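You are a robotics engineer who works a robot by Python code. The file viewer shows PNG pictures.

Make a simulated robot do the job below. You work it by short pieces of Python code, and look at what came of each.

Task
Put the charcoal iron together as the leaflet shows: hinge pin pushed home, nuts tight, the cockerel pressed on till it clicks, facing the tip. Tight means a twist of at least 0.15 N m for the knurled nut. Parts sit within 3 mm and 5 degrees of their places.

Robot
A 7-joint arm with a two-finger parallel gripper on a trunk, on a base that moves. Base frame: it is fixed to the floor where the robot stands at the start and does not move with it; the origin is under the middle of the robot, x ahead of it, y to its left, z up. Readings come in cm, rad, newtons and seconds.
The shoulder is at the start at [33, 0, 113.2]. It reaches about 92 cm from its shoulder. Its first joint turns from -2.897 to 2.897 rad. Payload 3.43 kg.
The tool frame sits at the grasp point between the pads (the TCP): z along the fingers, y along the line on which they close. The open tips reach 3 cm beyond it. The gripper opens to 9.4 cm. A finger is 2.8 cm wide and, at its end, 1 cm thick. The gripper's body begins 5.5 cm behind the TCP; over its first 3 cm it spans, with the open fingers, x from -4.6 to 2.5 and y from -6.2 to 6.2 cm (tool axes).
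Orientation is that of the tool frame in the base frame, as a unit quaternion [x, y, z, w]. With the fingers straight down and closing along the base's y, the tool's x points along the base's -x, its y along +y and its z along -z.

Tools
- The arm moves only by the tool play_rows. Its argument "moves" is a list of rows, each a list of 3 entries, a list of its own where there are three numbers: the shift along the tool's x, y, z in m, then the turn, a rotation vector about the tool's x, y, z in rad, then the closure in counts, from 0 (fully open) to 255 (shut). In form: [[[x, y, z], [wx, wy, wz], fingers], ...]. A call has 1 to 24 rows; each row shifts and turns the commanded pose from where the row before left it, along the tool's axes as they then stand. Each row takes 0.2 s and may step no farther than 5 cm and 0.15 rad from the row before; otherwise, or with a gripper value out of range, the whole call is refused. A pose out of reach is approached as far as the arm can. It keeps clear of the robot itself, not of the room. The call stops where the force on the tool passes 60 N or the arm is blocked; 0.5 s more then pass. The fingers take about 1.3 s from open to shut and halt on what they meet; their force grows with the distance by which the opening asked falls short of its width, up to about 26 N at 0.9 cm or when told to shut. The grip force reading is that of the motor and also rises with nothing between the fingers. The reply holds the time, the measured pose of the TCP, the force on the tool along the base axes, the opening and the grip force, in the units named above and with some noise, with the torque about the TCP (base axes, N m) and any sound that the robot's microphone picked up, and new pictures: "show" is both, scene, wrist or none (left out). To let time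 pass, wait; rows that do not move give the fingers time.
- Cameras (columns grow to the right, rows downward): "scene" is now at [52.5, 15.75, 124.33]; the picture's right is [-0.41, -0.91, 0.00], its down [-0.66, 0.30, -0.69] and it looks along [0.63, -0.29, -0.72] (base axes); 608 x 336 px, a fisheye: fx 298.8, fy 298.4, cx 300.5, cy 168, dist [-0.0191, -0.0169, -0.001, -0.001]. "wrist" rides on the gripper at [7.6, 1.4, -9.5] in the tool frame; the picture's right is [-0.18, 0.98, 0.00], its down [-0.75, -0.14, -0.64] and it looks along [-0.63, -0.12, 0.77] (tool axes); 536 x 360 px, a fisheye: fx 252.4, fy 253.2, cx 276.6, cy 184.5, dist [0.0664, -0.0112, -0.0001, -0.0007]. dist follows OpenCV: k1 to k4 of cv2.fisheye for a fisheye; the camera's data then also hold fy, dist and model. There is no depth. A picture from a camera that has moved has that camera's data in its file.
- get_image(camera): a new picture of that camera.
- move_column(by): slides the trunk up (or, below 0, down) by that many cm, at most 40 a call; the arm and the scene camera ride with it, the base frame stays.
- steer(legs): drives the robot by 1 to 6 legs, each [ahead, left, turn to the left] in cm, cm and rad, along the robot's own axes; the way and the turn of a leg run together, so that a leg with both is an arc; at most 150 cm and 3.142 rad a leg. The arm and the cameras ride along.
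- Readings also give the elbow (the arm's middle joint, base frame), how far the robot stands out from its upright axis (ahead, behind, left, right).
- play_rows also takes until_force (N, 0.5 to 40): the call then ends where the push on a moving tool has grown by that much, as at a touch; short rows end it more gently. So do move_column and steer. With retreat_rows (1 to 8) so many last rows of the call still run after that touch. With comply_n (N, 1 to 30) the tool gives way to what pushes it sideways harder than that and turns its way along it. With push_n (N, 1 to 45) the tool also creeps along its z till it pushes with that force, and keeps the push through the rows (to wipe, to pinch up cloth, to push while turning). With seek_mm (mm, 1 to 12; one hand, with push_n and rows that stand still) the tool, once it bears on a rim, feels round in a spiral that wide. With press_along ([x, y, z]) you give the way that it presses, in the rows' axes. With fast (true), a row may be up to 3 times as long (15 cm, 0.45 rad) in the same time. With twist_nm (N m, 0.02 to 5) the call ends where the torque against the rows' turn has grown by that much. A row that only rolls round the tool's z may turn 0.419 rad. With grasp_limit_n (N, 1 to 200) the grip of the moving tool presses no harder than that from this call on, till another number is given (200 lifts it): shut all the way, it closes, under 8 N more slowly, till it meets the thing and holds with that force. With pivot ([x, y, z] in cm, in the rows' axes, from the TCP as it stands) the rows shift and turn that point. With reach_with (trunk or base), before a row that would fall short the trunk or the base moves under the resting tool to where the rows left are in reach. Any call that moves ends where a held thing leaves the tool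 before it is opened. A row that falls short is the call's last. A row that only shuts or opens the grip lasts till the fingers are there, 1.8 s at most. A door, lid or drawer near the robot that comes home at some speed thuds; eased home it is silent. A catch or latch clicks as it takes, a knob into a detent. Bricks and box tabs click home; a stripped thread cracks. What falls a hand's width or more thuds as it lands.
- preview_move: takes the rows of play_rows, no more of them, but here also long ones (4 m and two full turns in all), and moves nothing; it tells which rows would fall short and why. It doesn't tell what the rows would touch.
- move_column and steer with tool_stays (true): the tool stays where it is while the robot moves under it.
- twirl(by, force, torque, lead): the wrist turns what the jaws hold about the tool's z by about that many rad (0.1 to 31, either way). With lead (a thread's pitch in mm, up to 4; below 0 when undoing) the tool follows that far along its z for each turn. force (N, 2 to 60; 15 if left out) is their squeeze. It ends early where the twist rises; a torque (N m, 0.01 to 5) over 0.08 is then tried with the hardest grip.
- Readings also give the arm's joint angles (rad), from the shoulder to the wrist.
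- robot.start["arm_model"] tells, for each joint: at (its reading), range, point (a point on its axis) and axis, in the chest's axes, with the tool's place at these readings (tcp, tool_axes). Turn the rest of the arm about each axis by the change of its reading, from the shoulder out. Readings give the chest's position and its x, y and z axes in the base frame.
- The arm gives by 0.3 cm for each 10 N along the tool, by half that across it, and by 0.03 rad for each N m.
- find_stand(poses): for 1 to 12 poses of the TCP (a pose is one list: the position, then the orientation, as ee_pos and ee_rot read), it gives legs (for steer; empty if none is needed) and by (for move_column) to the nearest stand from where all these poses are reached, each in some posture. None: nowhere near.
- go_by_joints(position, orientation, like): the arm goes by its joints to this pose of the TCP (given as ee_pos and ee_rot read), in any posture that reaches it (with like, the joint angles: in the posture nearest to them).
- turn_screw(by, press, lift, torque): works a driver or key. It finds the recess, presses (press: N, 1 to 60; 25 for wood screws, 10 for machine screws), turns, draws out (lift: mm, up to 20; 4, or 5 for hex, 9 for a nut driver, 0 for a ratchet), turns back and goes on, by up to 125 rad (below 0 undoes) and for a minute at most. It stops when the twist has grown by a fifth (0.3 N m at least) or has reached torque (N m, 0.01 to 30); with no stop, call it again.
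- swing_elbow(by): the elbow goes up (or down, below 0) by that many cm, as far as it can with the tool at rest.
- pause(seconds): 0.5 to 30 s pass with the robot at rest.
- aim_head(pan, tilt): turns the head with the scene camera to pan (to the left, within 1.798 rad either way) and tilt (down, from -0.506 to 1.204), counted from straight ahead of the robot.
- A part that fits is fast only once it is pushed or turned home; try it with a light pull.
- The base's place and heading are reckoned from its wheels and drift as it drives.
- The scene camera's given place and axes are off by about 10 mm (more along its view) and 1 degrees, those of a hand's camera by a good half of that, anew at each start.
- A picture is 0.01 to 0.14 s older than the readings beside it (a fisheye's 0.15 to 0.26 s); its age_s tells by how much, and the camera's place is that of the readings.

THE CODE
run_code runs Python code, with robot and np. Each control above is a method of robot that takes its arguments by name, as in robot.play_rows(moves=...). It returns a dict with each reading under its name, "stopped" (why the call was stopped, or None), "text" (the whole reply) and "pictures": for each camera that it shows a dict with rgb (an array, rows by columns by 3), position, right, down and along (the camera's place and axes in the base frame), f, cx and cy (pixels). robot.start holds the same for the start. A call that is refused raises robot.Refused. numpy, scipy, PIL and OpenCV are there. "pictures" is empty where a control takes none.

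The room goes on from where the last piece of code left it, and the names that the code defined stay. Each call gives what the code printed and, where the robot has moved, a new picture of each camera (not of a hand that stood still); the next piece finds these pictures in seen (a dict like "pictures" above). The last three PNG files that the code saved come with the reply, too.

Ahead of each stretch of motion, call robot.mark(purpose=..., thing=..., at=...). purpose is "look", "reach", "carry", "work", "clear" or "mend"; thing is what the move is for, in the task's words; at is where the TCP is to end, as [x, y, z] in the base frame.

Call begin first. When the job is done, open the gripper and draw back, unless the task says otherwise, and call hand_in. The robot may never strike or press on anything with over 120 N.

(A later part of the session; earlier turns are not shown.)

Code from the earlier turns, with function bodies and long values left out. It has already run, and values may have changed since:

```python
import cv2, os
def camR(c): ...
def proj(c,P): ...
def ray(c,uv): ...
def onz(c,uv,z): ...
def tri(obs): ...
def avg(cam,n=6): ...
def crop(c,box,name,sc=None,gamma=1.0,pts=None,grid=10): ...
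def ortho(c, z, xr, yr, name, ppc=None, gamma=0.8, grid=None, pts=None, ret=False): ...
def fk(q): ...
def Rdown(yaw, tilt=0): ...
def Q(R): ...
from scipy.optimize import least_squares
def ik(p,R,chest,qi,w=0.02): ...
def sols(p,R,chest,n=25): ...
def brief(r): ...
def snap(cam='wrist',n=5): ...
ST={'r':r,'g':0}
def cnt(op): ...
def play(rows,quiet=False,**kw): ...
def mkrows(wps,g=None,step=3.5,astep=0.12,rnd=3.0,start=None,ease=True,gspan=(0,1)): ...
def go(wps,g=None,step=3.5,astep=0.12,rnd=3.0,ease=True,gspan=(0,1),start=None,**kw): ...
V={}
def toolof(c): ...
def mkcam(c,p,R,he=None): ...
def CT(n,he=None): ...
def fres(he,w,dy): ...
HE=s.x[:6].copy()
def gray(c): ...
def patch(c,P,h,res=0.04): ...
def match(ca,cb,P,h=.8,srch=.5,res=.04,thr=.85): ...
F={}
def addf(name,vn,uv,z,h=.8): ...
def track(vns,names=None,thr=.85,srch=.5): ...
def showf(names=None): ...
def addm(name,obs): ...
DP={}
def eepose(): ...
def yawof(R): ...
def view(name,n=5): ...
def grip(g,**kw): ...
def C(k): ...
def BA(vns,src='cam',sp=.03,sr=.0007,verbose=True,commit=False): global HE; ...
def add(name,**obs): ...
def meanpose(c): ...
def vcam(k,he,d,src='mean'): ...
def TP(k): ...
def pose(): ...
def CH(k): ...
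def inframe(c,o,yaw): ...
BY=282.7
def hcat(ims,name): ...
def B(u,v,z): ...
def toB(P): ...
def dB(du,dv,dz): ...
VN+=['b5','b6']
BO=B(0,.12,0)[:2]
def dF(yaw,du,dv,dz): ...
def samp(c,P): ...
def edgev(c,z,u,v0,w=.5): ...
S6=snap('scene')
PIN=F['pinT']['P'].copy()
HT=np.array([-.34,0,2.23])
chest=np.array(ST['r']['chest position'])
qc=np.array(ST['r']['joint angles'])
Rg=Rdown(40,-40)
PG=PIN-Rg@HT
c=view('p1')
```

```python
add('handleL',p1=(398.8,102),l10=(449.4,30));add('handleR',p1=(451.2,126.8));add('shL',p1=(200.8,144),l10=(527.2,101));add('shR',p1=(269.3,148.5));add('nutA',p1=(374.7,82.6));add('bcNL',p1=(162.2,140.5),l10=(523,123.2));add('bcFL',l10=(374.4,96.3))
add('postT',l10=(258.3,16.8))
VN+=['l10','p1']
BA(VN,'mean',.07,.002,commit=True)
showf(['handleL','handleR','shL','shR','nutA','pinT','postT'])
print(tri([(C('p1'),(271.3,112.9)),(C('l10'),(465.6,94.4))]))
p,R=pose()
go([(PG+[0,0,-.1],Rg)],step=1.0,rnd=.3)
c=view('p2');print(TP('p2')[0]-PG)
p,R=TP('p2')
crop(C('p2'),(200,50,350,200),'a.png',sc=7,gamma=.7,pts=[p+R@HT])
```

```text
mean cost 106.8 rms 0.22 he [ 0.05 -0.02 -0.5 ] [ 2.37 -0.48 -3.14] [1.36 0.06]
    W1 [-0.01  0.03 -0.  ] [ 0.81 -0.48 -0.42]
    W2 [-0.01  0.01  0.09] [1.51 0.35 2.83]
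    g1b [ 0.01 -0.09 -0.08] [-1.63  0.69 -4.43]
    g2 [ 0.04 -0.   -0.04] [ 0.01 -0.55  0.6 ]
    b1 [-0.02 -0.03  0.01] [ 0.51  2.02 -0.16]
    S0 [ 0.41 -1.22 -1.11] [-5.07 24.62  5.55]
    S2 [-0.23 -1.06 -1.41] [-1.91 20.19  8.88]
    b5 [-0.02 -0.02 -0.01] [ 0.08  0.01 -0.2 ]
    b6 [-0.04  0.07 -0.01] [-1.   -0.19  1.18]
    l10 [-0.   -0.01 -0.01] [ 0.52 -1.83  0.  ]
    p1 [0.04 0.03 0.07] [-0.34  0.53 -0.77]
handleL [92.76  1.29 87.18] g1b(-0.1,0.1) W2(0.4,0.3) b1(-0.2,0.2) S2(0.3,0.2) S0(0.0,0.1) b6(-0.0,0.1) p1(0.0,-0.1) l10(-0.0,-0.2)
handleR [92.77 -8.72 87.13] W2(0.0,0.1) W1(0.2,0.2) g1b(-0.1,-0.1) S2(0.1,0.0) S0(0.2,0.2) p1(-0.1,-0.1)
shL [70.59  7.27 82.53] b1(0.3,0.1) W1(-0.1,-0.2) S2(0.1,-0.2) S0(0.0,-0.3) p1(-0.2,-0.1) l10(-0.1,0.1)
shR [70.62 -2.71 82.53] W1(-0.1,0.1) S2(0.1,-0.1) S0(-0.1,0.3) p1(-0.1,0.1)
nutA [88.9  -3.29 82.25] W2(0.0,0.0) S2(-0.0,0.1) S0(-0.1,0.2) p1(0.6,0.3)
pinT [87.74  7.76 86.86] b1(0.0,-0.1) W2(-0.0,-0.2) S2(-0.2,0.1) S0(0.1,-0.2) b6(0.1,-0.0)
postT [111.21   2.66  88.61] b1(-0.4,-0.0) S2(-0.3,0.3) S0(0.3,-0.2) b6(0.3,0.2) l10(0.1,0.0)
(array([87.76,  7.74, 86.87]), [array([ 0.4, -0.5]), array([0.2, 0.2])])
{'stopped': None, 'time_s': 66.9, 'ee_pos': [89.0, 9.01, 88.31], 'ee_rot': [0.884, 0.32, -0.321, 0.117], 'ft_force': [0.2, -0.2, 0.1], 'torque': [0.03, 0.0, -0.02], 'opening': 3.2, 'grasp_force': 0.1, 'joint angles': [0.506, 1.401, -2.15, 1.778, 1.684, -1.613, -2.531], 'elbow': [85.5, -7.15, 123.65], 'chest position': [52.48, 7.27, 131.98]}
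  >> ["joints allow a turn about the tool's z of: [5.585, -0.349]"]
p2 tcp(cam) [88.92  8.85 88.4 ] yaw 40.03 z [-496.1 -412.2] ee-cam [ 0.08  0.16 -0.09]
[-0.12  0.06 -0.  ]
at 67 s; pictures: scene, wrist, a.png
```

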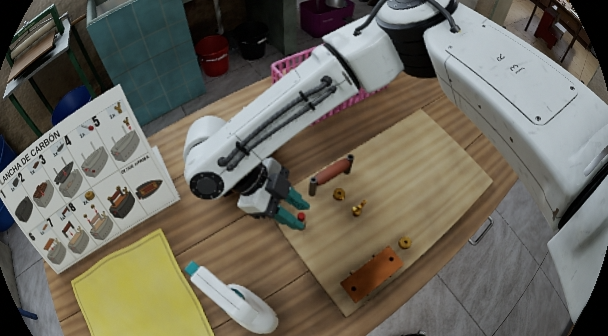

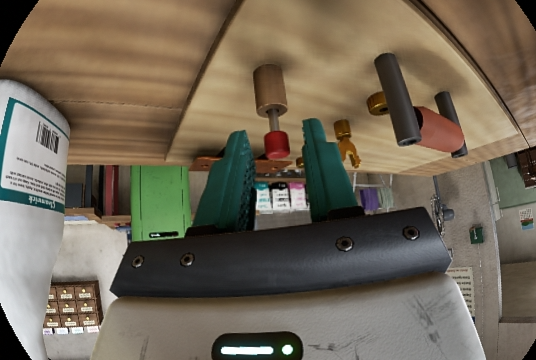

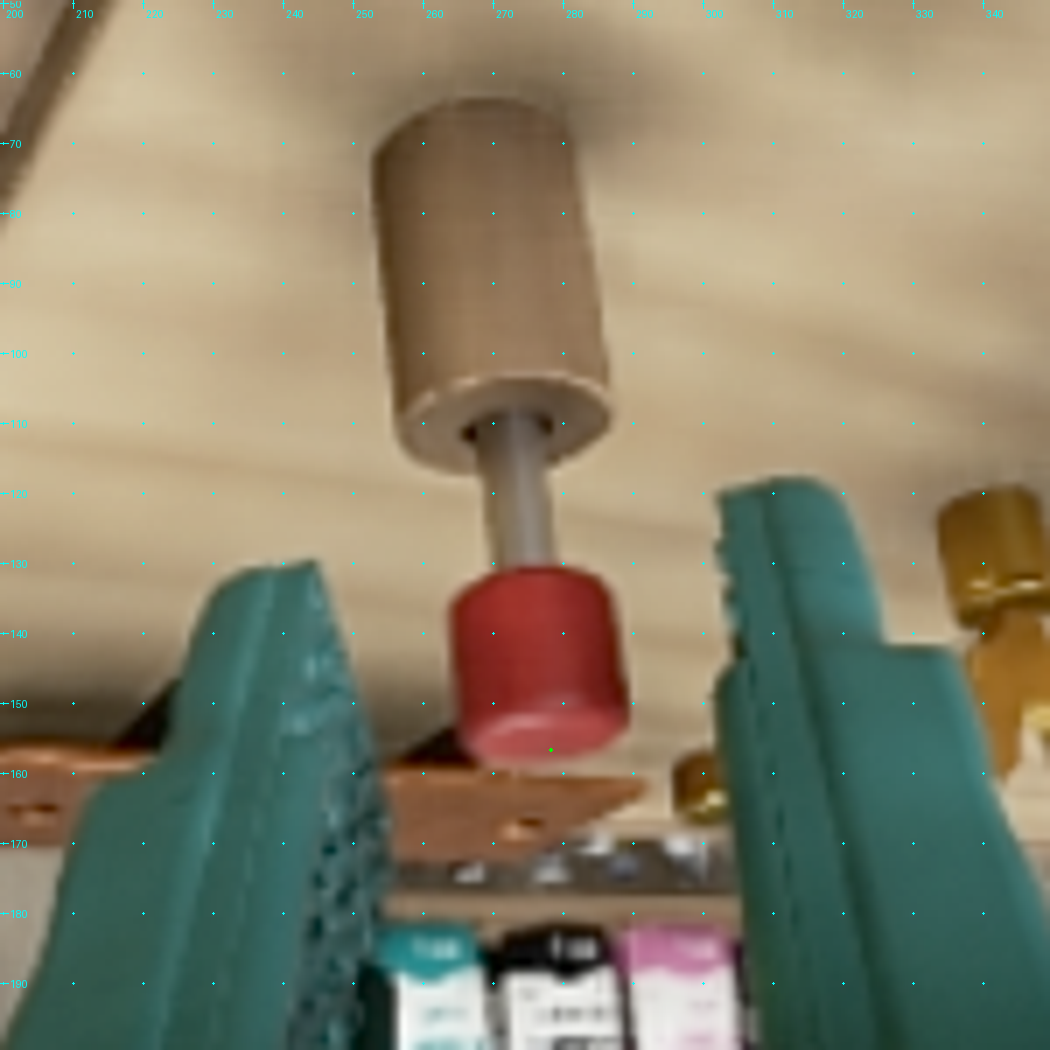

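```python
print(tri([(C(k),u) for k,u in dict(p1=(266.5,74.3),p2=(271.7,110.3),l10=(452.7,86),b6=(473,110.3),b1=(385.7,83)).items()]))
p,R=pose()
play([[(R.T@[0,0,-.0008]).tolist(),[0,0,0],ST['g']],[[0,0,0],[0,0,0],255]])
c=view('p3')
RI=Rdown(BY+90,50);DPIN=np.array([np.cos(np.radians(50)),0,np.sin(np.radians(50))])
TIP=HT+5.9*DPIN
robot.mark(purpose='carry',thing='hinge pin',at=(B(-1.7,0,87.2)-RI@TIP).tolist())
p,R=pose()
go([(p+[0,0,6.5],None),(B(-1.7,-9,91)-RI@TIP,Rdown(BY+90,32)),(B(-1.7,-6.5,88)-RI@TIP,RI)],step=2.5,astep=.125,rnd=1.5)
c=view('p4');p,R=TP('p4');print(toB(p+R@TIP))
crop(C('p4'),(170,0,370,190),'a.png',sc=6,gamma=.7,pts=[p+R@HT,p+R@TIP])
p,R=TP('p3');crop(C('p3'),(200,50,350,200),'b.png',sc=6,gamma=.7,pts=[p+R@HT,p+R@TIP])
```

```text
(array([87.68,  7.79, 83.9 ]), [array([-1.2, -0.9]), array([1.9, 0.6]), array([0., 0.]), array([-0.2,  0.2]), array([ 0.4, -0.1])])
{'stopped': None, 'time_s': 67.8, 'ee_pos': [89.07, 8.91, 88.15], 'ee_rot': [0.884, 0.32, -0.321, 0.117], 'ft_force': [-0.3, 0.4, -0.7], 'torque': [-0.02, -0.02, 0.0], 'opening': 1.35, 'grasp_force': 25.9, 'joint angles': [0.504, 1.4, -2.152, 1.775, 1.682, -1.613, -2.532], 'elbow': [85.5, -7.15, 123.65], 'chest position': [52.48, 7.26, 131.98]}
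  >> ["joints allow a turn about the tool's z of: [5.585, -0.349]"]
p3 tcp(cam) [89.    8.92 88.25] yaw 39.92 z [-493.1 -412.4] ee-cam [ 0.07 -0.01 -0.1 ]
{'stopped': None, 'time_s': 71.8, 'ee_pos': [93.79, 16.99, 89.68], 'ee_rot': [0.9, 0.1, 0.422, -0.05], 'ft_force': [-0.6, 0.6, -0.1], 'torque': [-0.01, 0.02, 0.03], 'opening': 1.35, 'grasp_force': 26.7, 'joint angles': [1.014, 1.075, -2.461, 2.121, -0.319, -1.15, -1.461], 'elbow': [71.1, -18.16, 111.83], 'chest position': [52.45, 7.23, 131.91]}
  >> ["joints allow a turn about the tool's z of: [5.411, -1.745]"]
p4 tcp(cam) [93.8  16.91 89.67] yaw 12.71 z [748.8 171.6] ee-cam [-0.01  0.08  0.01]
[-1.68 -6.46 88.01]
at 72 s; pictures: scene, wrist, a.png, b.png
```

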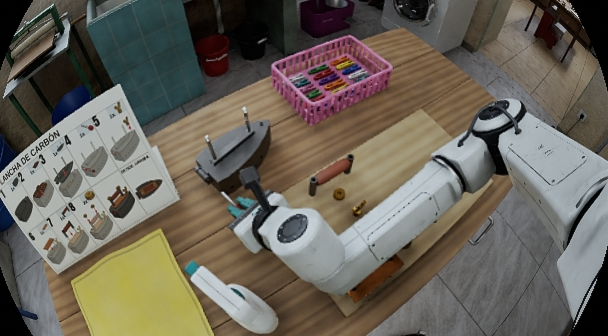

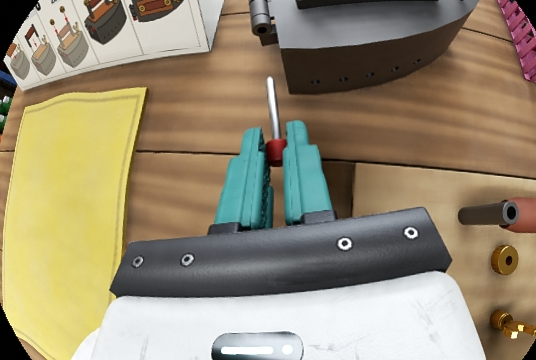

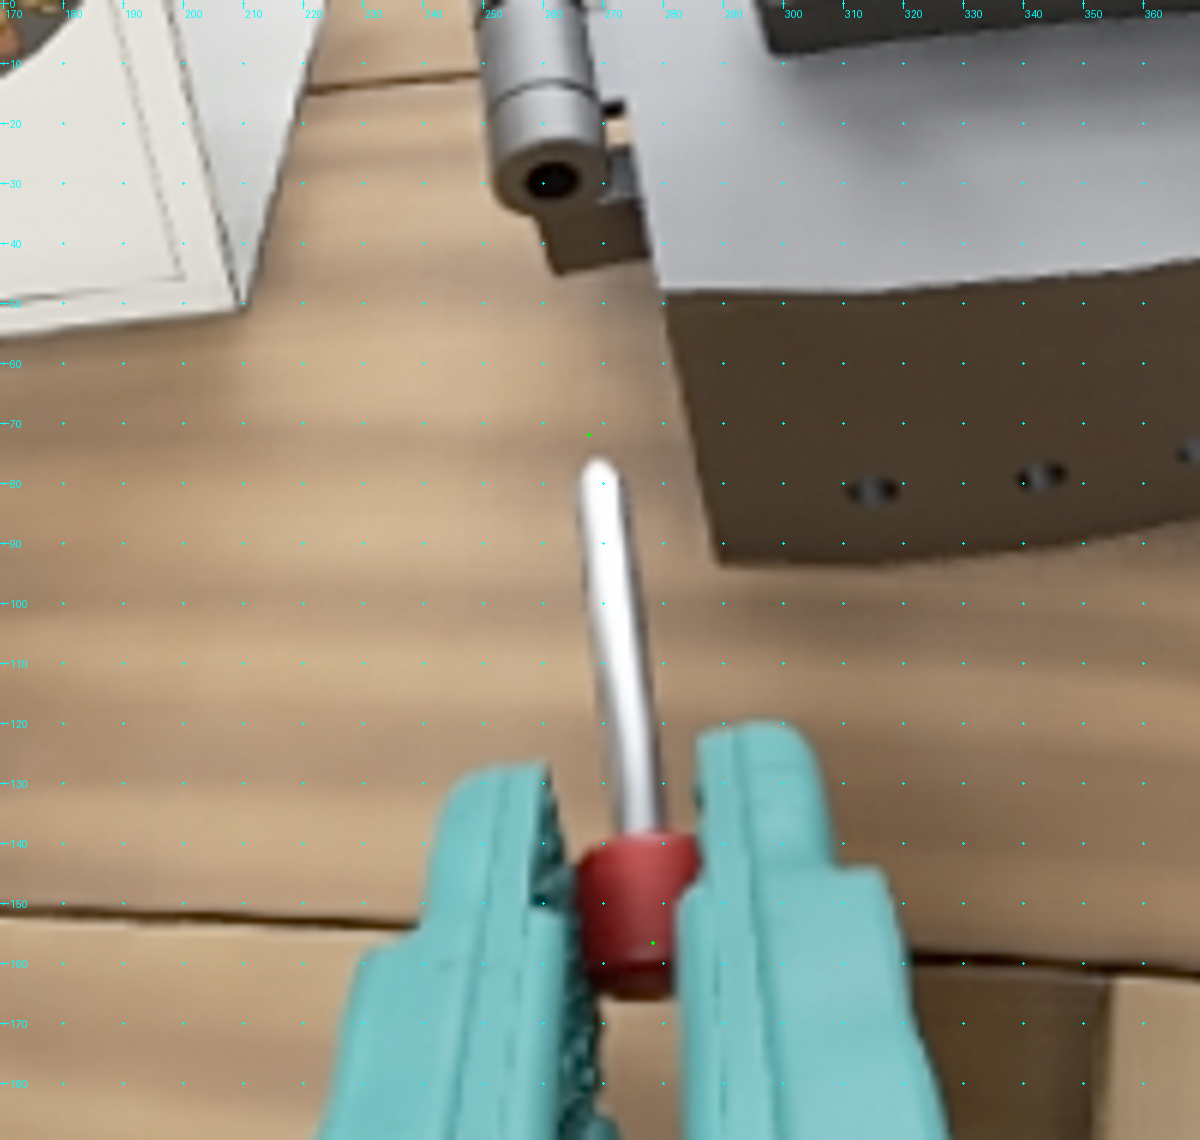

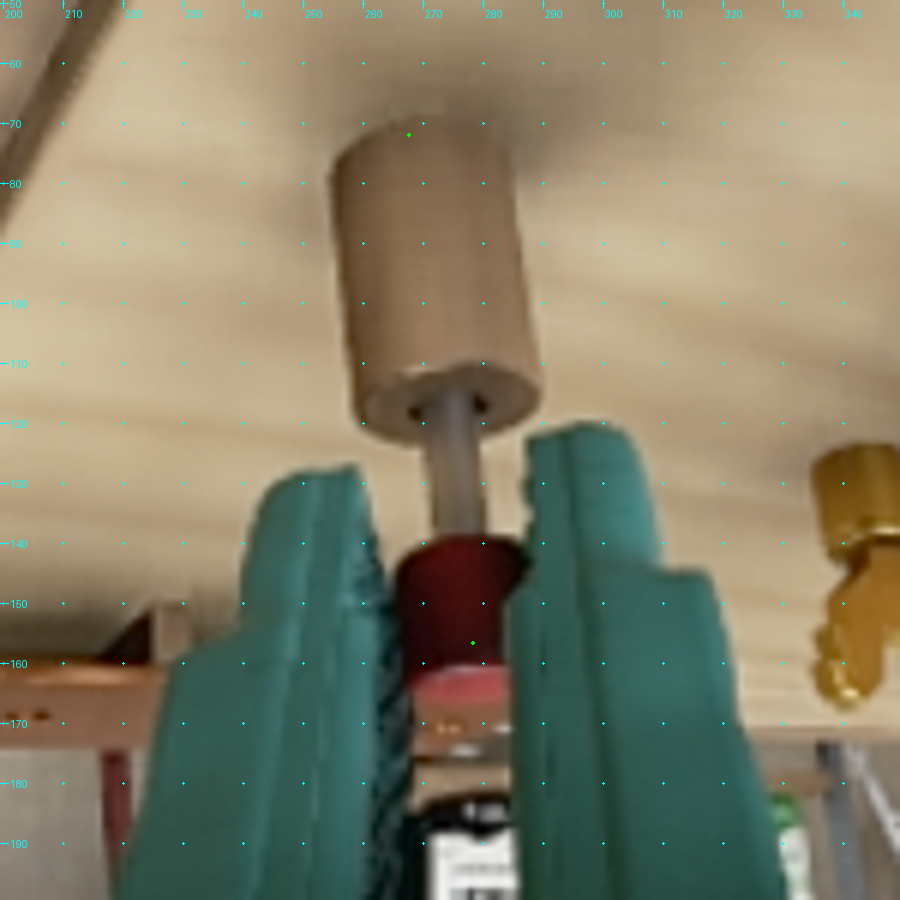

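```python
crop(C('p4'),(235,0,325,100),'a.png',sc=11,gamma=.6)
crop(C('p4'),(300,0,480,100),'b.png',sc=7,gamma=.6,pts=[F[n]['P'] for n in ('nv0','nv1','nv2','nv3')])
crop(C('p4'),(440,185,536,290),'c.png',sc=9,gamma=.7,pts=[F[n]['P'] for n in ('handleL','nutA')])
print([(n,proj(C('p4'),F[n]['P'])) for n in ('bRR','nv0','nv1','nv2','nv3','handleL','nutA','bcFL')])
```

```text
[('bRR', array([291.59,  99.11])), ('nv0', array([315.57,  86.41])), ('nv1', array([344.24,  84.56])), ('nv2', array([370.67,  79.63])), ('nv3', array([394.64,  74.1 ])), ('handleL', array([512.87, 218.66])), ('nutA', array([510.49, 267.56])), ('bcFL', array([355.92, 168.35]))]
at 72 s; pictures: a.png, b.png, c.png
```

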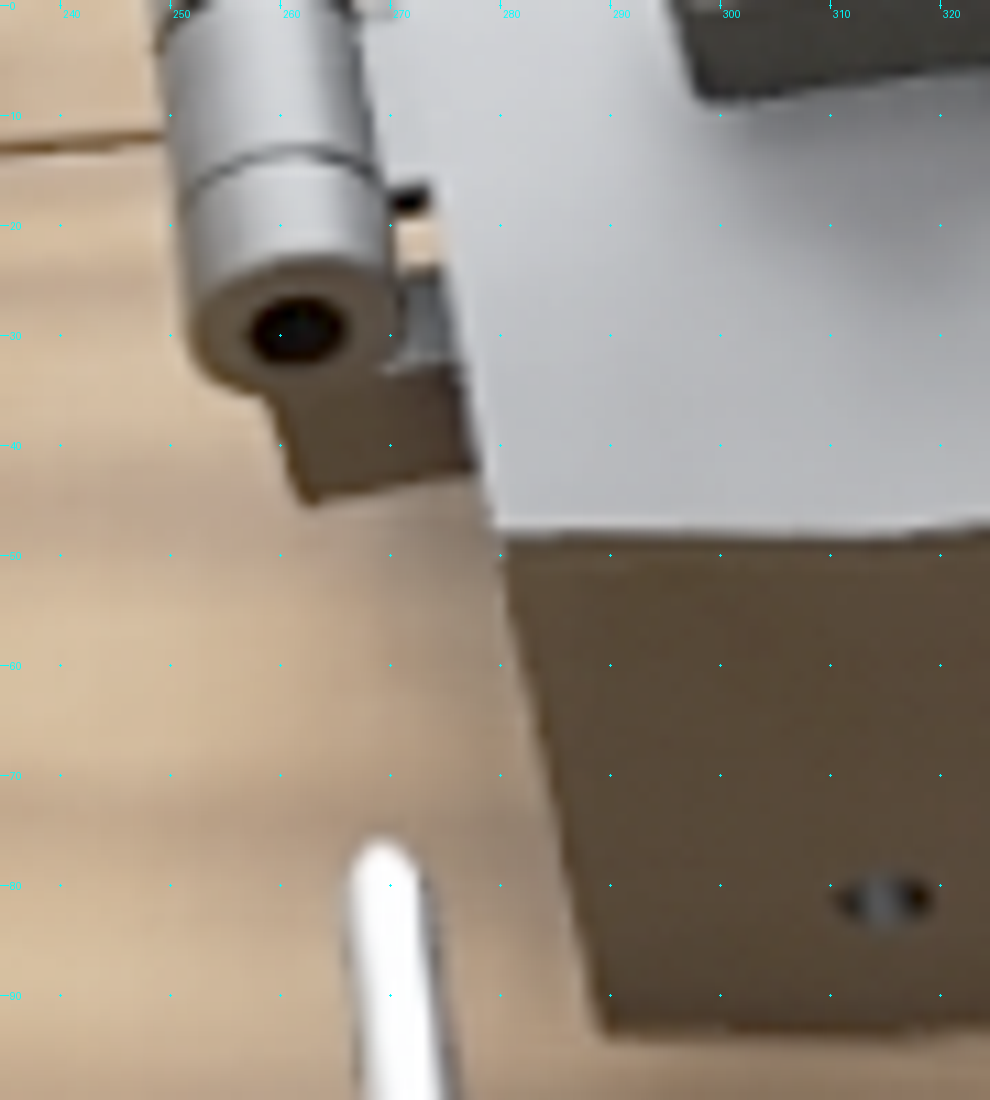

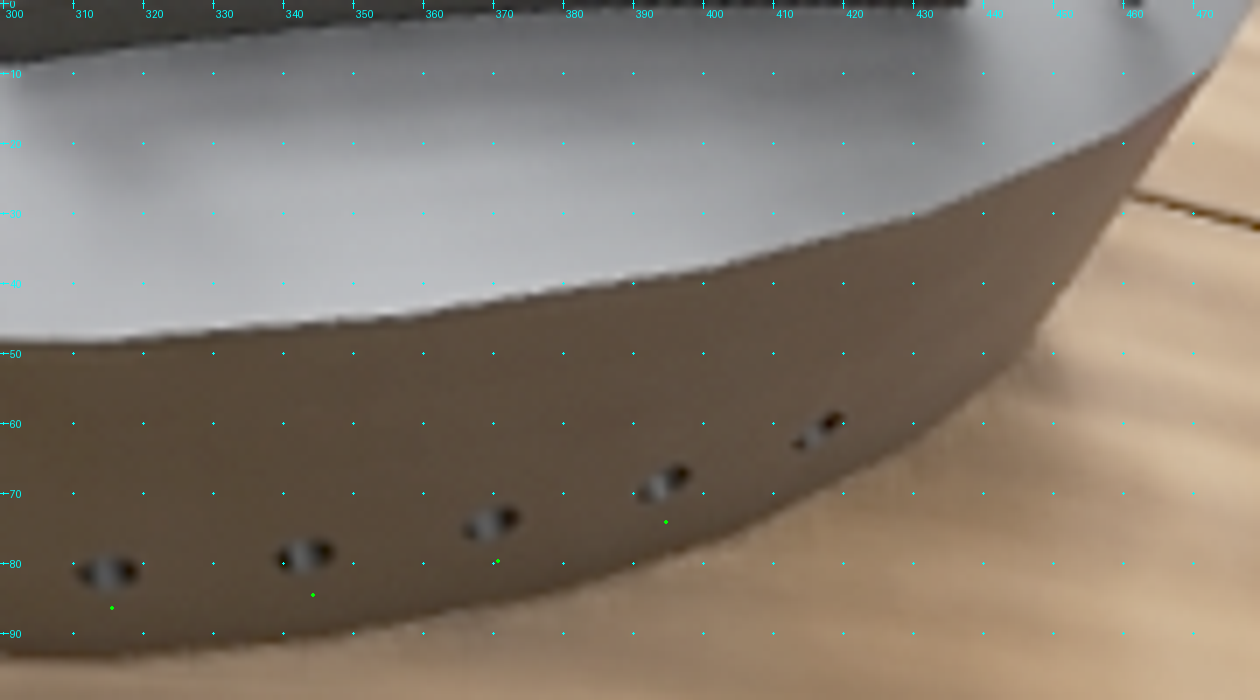

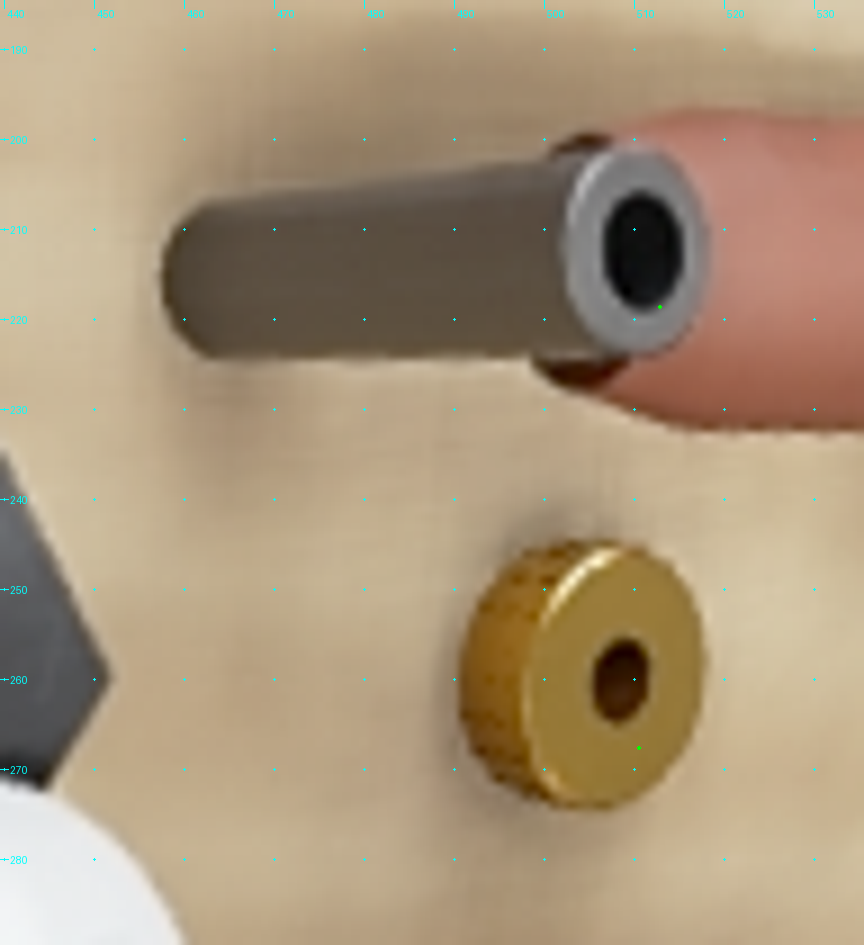

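```python
def rest(s=.5):
    r=robot.pause(seconds=s);ST['r']=r;print('rest',r['ee_pos'],r.get('mean force'),r['torque']);return r
rest();c=view('p5')
crop(C('p5'),(235,0,480,110),'b.png',sc=6,gamma=.6,pts=[F[n]['P'] for n in ('bRR','nv0','nv1','nv2','nv3')])
crop(C('p5'),(440,185,536,290),'c.png',sc=9,gamma=.7,pts=[F[n]['P'] for n in ('handleL','nutA')])
```

```text
rest [93.79, 16.97, 89.68] [-0.2, -0.51, -0.16] [-0.01, 0.0, 0.02]
p5 tcp(cam) [93.79 16.9  89.67] yaw 12.67 z [747.9 171.1] ee-cam [0.   0.07 0.01]
at 72 s; pictures: scene, wrist, b.png, c.png
```

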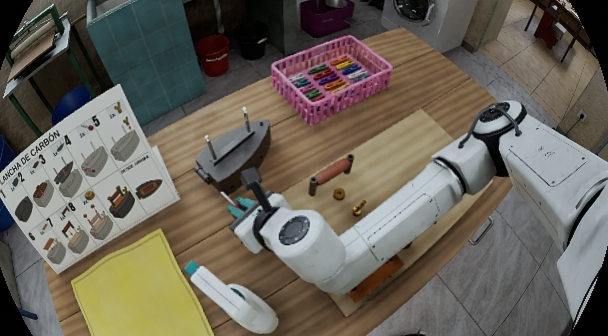

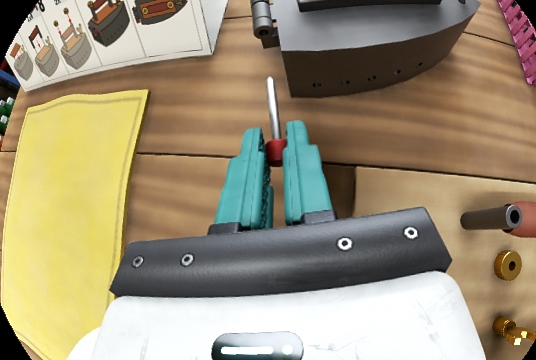

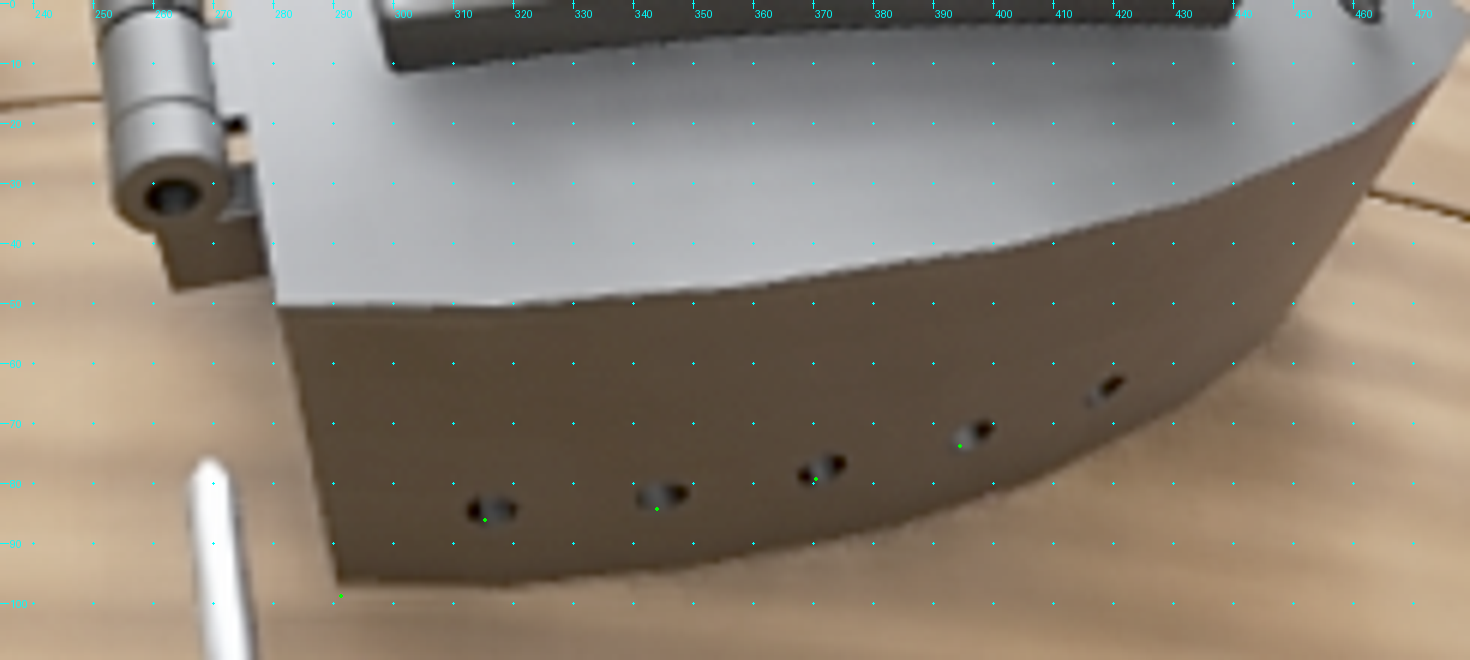

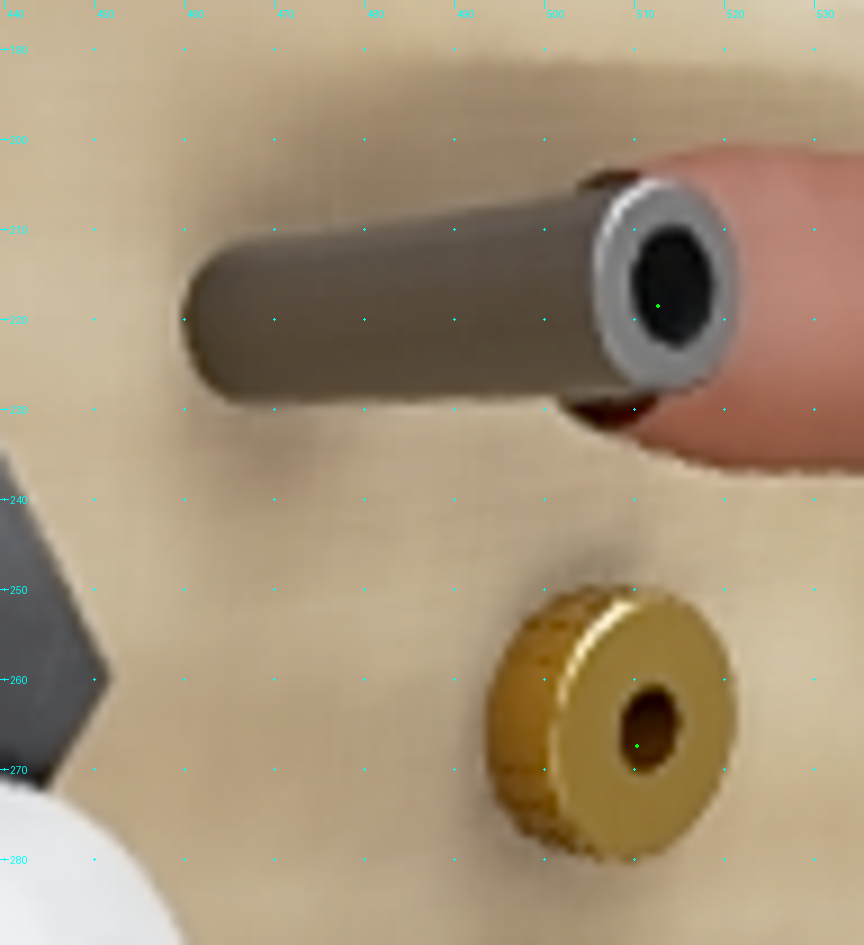

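```python
SIG={k:.15 for k in ('g2','b1','b5','b6','l10','p1','p4')};SIG['p4']=.5
import inspect
def BA(vns,src='mean',sp=.08,sr=.002,verbose=True,commit=True):
    global HE
    fs=[n for n in F if sum(k in vns for k in F[n]['obs'])>1]
    idx={k:[i for i,n in enumerate(fs) if k in F[n]['obs']] for k in vns}
    ob={k:np.array([F[fs[i]]['obs'][k] for i in idx[k]]) for k in vns}
    nv=len(vns);sig=np.array([[3,3,3,.03,.03,.03] if k[0]=='S' else [SIG.get(k,sp)]*3+[sr*SIG.get(k,sp)/sp]*3 for k in vns])
    def f(x,split=False):
        he=x[:6];d=x[8:8+6*nv].reshape(-1,6);P=x[8+6*nv:].reshape(-1,3);o=[]
        for j,k in enumerate(vns):
            if idx[k]: o.append((proj(vcam(k,he,d[j],src),P[idx[k]])-ob[k]).ravel()/.3)
        o=np.concatenate(o)
        if split: return o
        return np.r_[o,fres(he,x[6],x[7])/.6,he[:3]/.4,he[3:]/.007,(x[6]-1.35)/.1,x[7]/.05,(d/sig).ravel()]
    s=least_squares(f,np.r_[HE,1.35,0.05,np.ravel([DP.get(k,np.zeros(6)) for k in vns]),np.ravel([F[n]['P'] for n in fs])],loss='soft_l1',f_scale=2,x_scale='jac',max_nfev=15)
    x=s.x
    print(src,'cost',round(s.cost,1),'rms',round(.3*np.sqrt(np.mean(f(x,1)**2)),2),'he',x[:3],x[3:6]*1000,x[6:8])
    if verbose:
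        for j,k in enumerate(vns): print('   ',k,x[8+6*j:11+6*j],1000*x[11+6*j:14+6*j])
    if commit:
        HE=x[:6].copy()
        for j,k in enumerate(vns): DP[k]=x[8+6*j:14+6*j].copy()
        for n,P in zip(fs,x[8+6*nv:].reshape(-1,3)): F[n]['P']=P.copy()
def blob(k,uv,r=6,dark=True):
    g=gray(V[k]);u,v=int(round(uv[0])),int(round(uv[1]));y0=max(v-r,0);a=g[y0:v+r+1,u-r:u+r+1]
    if not dark: a=255-a
    A=cv2.resize(a,None,fx=8,fy=8,interpolation=cv2.INTER_CUBIC);cy,cx=(v-y0)*8+4,r*8+4
    t=(A[cy-8:cy+8,cx-8:cx+8].mean()+np.median(np.r_[a[0],a[-1],a[:,0],a[:,-1]]))/2
    n,l=cv2.connectedComponents((A<t).astype(np.uint8));ys,xs=np.nonzero(l==l[cy,cx])
    return np.array([(xs.mean()+.5)/8-.5+u-r,(ys.mean()+.5)/8-.5+y0])
hl,na=blob('p5',(514,216),8),blob('p5',(512,265.5),7);print(hl,na)
add('handleL',p5=hl);add('nutA',p5=na);add('bRR',p5=(290.6,96.7))
for n,u in zip(('nv0','nv1','nv2','nv3'),[(316.6,84.4),(344.7,82),(371.4,77.4),(396.4,71.8)]): add(n,p5=u)
F.pop('kn1');F.pop('kn2')
add('bore',p5=(263.5,32.2),W2=(498.3,179.4),g1b=(531.8,232.8),S2=(208.2,178))
VN+=['p5'];BA(VN)
showf(['bore','handleL','nutA','bRR','nv0','nv3','postT','iRL','iRR','iFL','iFR'])
for n in ['bore','postT','iRL','iRR','iFL','iFR','oRR']: print(n,toB(F[n]['P']))
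def onv(c,uv,v):
    cc=inframe(c,BO,BY);d=ray(cc,uv);return cc['position']+d*(v-cc['position'][1])/d[1]
for v in (-1.8,-1.9,-2.0): print(onv(C('p5'),(263.5,32.2),v),onv(C('W2'),(498.3,179.4),v),onv(C('g1b'),(531.8,232.8),v))
print('lid corner',onv(C('p5'),(280.7,50.6),-4.3))
crop(V['g2'],(470,230,536,330),'a.png',sc=10,gamma=.6)
crop(C('W2'),(480,165,515,205),'b.png',sc=24,gamma=.6,grid=5,pts=[F['bore']['P']])
hcat([ortho(inframe(C(k),BO,BY),87.2,(-4,1),(-3,3),None,ppc=100,gamma=.7,ret=True,grid=.5) for k in ('b6','l10')],'c.png')
```

```text
[514.26 216.29] [511.63 265.47]
mean cost 120.5 rms 0.24 he [ 0.07 -0.02 -0.48] [ 1.72 -2.33 -2.62] [1.36 0.06]
    W1 [-0.02  0.03 -0.01] [ 0.69  0.   -0.25]
    W2 [0.01 0.03 0.11] [1.08 0.39 3.94]
    g1b [ 0.05 -0.08 -0.05] [-1.16  0.27 -3.38]
    g2 [ 0.09  0.01 -0.03] [ 0.11 -1.3   1.95]
    b1 [ 0.01 -0.05  0.05] [1.54 1.89 1.12]
    S0 [ 0.43 -1.25 -1.17] [-4.68 22.72  5.37]
    S2 [-0.31 -1.08 -1.46] [-2.14 18.    9.42]
    b5 [-0.   -0.01 -0.  ] [ 0.02  0.   -0.05]
    b6 [-0.07  0.08  0.03] [-2.2  -1.92  2.38]
    l10 [-0.03 -0.03  0.01] [ 1.39 -3.05  0.8 ]
    p1 [0.09 0.04 0.12] [ 0.3   0.47 -1.18]
    p5 [-0.05 -0.   -0.09] [ 0.82  1.07 -2.08]
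bore [105.46  19.49  86.99] p5(1.3,-1.0) W2(-1.2,0.2) g1b(1.1,0.7) S2(-0.2,1.2)
handleL [92.79  1.29 87.24] g1b(-0.2,0.0) W2(0.4,0.4) b1(-0.1,0.1) S2(0.3,0.2) S0(-0.0,0.1) b6(-0.0,0.1) p1(-0.1,-0.0) l10(0.0,-0.2) p5(-0.1,-0.1)
nutA [88.94 -3.28 82.31] W2(0.0,0.0) S2(-0.0,0.1) S0(-0.1,0.2) p1(0.6,0.2) p5(0.2,0.1)
bRR [103.44  17.97  79.99] W2(0.2,0.1) g1b(-0.0,0.3) S2(0.0,0.1) S0(-0.1,0.2) p5(0.5,0.1)
nv0 [103.46  15.54  82.41] W2(0.0,-0.1) g1b(-0.1,-0.1) S0(0.2,-0.2) p5(-0.6,-0.0)
nv3 [105.45   8.34  82.43] W2(0.2,0.1) g1b(0.0,0.2) S0(0.4,0.1) p5(-0.6,-0.1)
postT [111.19   2.67  88.72] b1(-0.4,0.0) S2(-0.2,0.3) S0(0.2,-0.1) b6(0.3,0.2) l10(0.1,0.0)
iRL [111.36  19.24  86.87] W2(0.1,-0.0) g1b(-0.5,0.1) S2(0.1,0.3) S0(-0.3,-0.3) b6(0.3,0.1)
iRR [103.98  17.58  86.9 ] W2(0.1,0.3) g1b(0.1,0.0) S2(0.1,-0.1) S0(-0.0,0.3)
iFL [112.98   5.07  86.87] b1(-0.1,-0.4) S2(0.1,-0.1) S0(-0.5,-0.1) b6(0.2,-0.2) b5(0.4,-0.6)
iFR [108.56   4.12  86.88] b1(0.1,0.5) S2(0.4,-0.0) S0(0.0,0.1) b6(-0.5,0.5)
bore [-1.68 -1.85 86.85]
postT [16.1  -0.01 88.68]
iRL [-0.04  3.81 86.85]
iRR [-0.04 -3.77 86.89]
iFL [14.14  2.27 86.87]
iFR [14.13 -2.31 86.89]
oRR [-0.62 -4.15 86.79]
[-1.7  -1.8  86.78] [-1.9  -1.8  86.95] [-1.57 -1.8  86.74]
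[-1.69 -1.9  86.89] [-1.82 -1.9  87.03] [-1.49 -1.9  86.79]
[-1.68 -2.   86.99] [-1.75 -2.   87.11] [-1.42 -2.   86.83]
lid corner [-0.61 -4.3  87.14]
at 72 s; pictures: a.png, b.png, c.png
```

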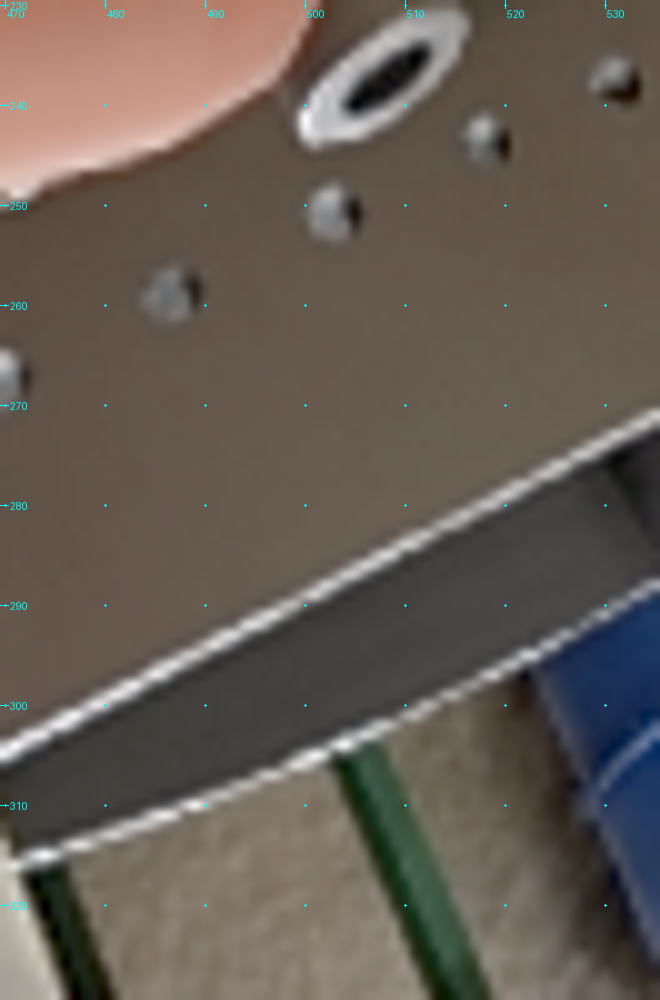

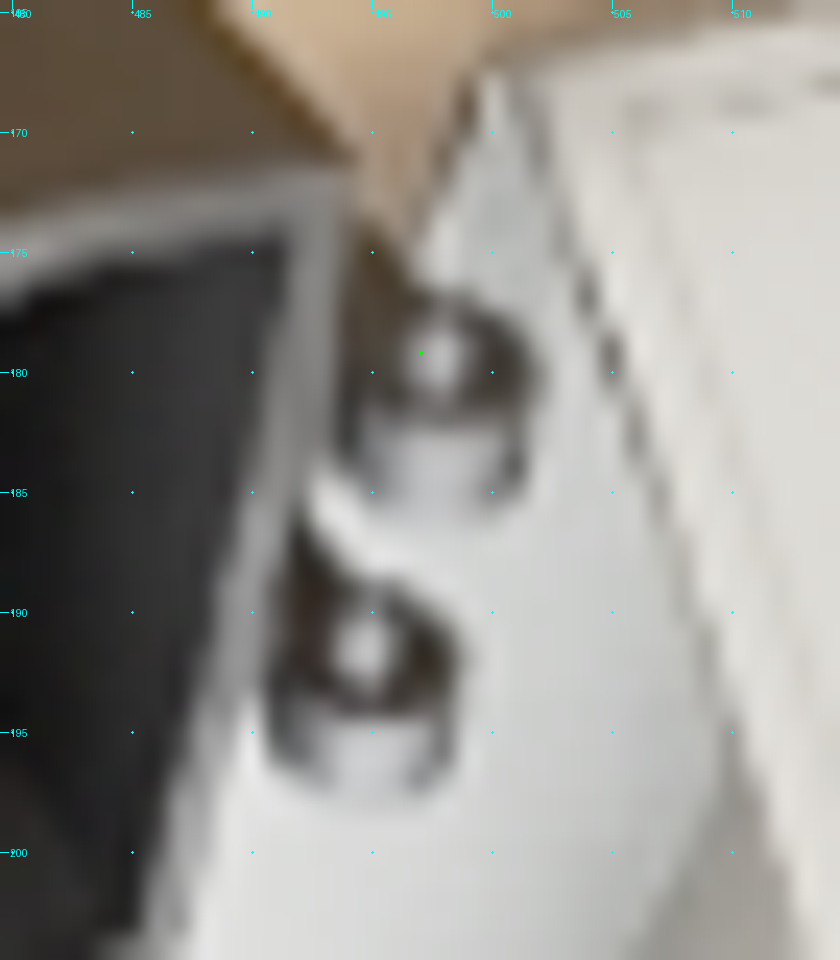

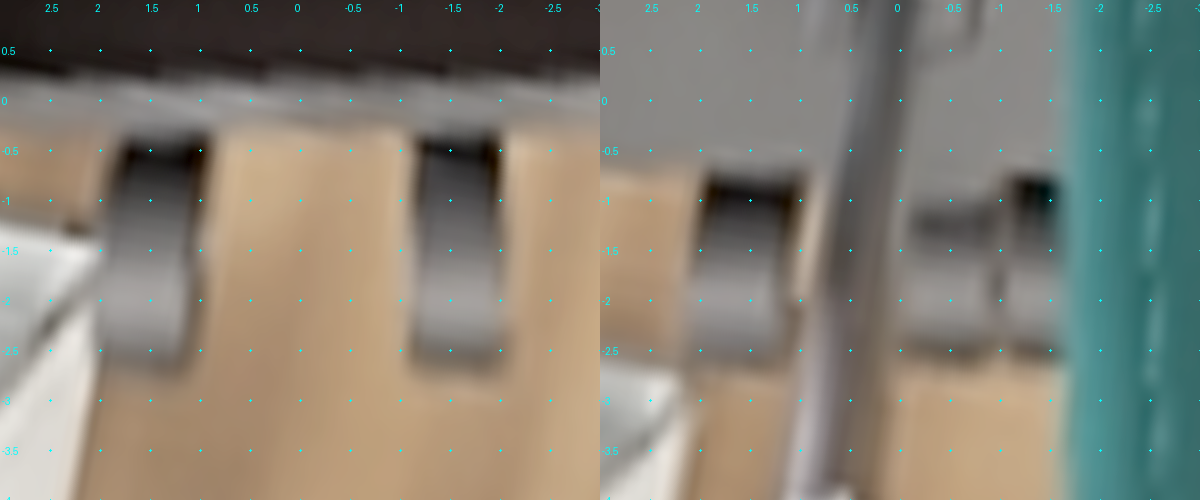

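```python
def still(n=2): return [[[0,0,0],[0,0,0],ST['g']] for i in range(n)]
def go(wps,g=None,step=3.5,astep=0.12,rnd=3.0,ease=True,gspan=(0,1),start=None,hold=1,**kw):
    rows=mkrows(wps,g,step,astep,rnd,start,ease,gspan);rows+=[[[0,0,0],[0,0,0],rows[-1][2]] for i in range(hold)]
    for i in range(0,len(rows),24):
        r=play(rows[i:i+24],**kw)
        if r['stopped']: break
    return r
cI=mkcam(V['p5'],np.zeros(3),Rdown(0,50))
tipI=onz(cI,np.array([269.2,75.9]),-1.73);headI=onz(cI,np.array([278.8,162.8]),-1.73);print(tipI,headI,onz(cI,np.array([276,137.5]),-1.73))
TIP=Rdown(0,50).T@tipI;print(TIP)
go([(B(-1.68,-4,87.05)-RI@TIP,RI),(B(-1.68,-2.55,87.05)-RI@TIP,RI)],start=TP('p5'),step=.9,rnd=.5,hold=2)
c=view('p6');DP['p6']=DP['p5'].copy();p,R=TP('p6');print(toB(p+R@TIP))
crop(C('p6'),(225,35,325,135),'a.png',sc=10,gamma=.6,pts=[B(-1.68,-2,87.05),p+R@TIP,F['bRR']['P']])
```

```text
[ 7.08 -0.07 -1.73] [ 1.13  0.02 -1.73] [ 2.7  -0.   -1.73]
[3.22 0.07 6.53]
{'stopped': None, 'time_s': 74.2, 'ee_pos': [97.99, 17.96, 88.93], 'ee_rot': [0.9, 0.102, 0.421, -0.046], 'ft_force': [-0.6, 0.4, 0.3], 'torque': [-0.03, -0.03, -0.03], 'opening': 1.35, 'grasp_force': 26.1, 'joint angles': [0.935, 1.061, -2.368, 2.009, -0.246, -1.093, -1.482], 'elbow': [73.12, -16.39, 111.73], 'chest position': [52.45, 7.22, 131.96]}
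  >> ['mean force: [0.29, 0.1, 0.04]', "joints allow a turn about the tool's z of: [5.585, -1.92]"]
p6 tcp(cam) [97.93 18.08 88.83] yaw 13.15 z [748.7 168. ] ee-cam [ 0.06 -0.12  0.1 ]
[-1.73 -2.53 87.07]
at 74 s; pictures: scene, wrist, a.png
```

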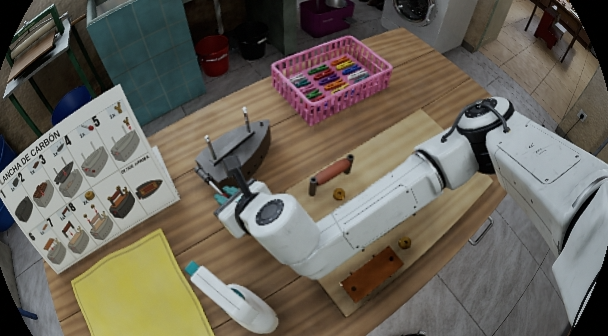

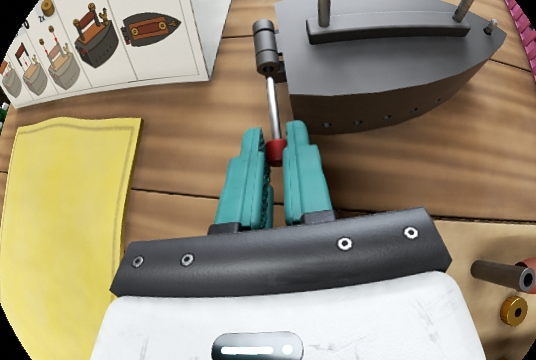

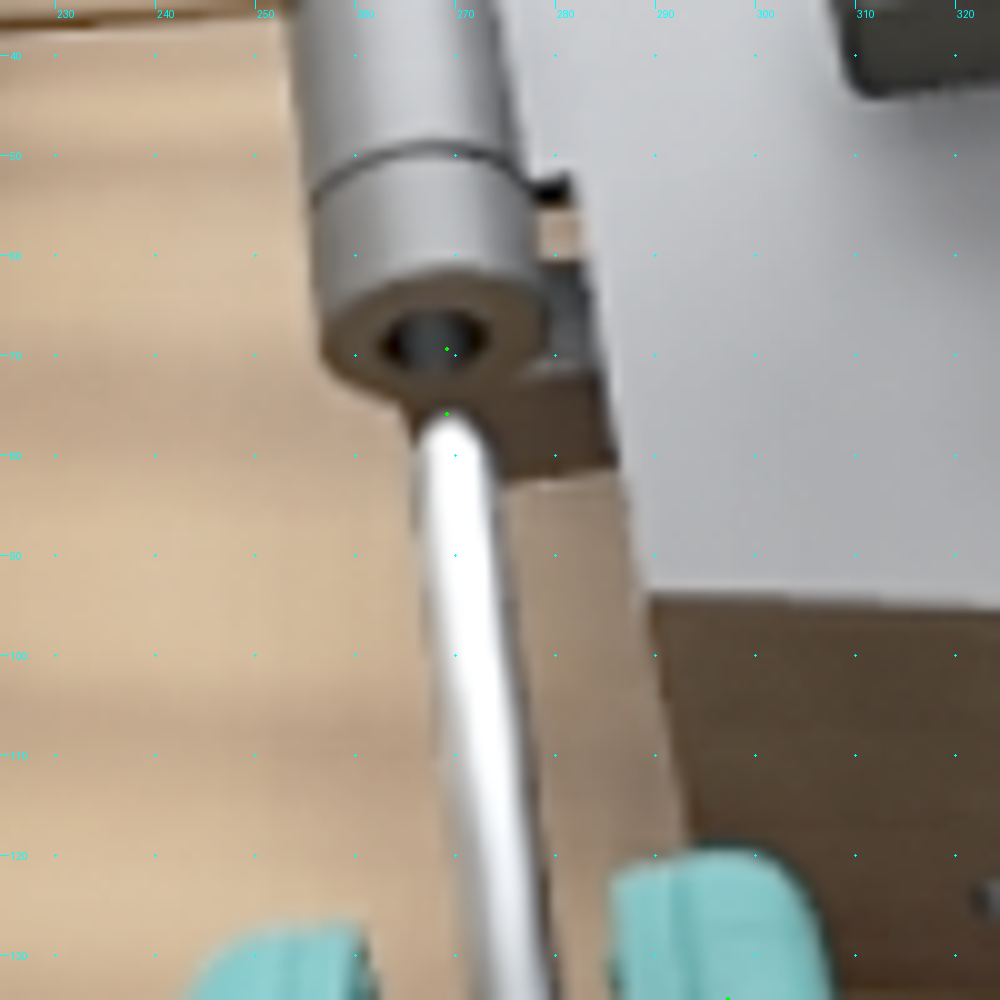

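```python
print([(n,proj(C('p6'),F[n]['P'])) for n in ('nv0','nv1','nv2','nv3','handleL','nutA','postT')])
crop(C('p6'),(300,0,520,140),'b.png',sc=6,gamma=.6)
crop(C('p6'),(460,250,536,335),'c.png',sc=9,gamma=.7,pts=[F[n]['P'] for n in ('handleL','nutA')])
crop(C('p6'),(0,0,225,115),'a.png',sc=7,gamma=.8,grid=100)
```

```text
[('nv0', array([326.86, 125.53])), ('nv1', array([357.85, 123.14])), ('nv2', array([386.93, 117.57])), ('nv3', array([413.68, 110.98])), ('handleL', array([527.85, 280.63])), ('nutA', array([517.86, 313.02])), ('postT', array([496.2 ,  20.97]))]
at 74 s; pictures: b.png, c.png, a.png
```

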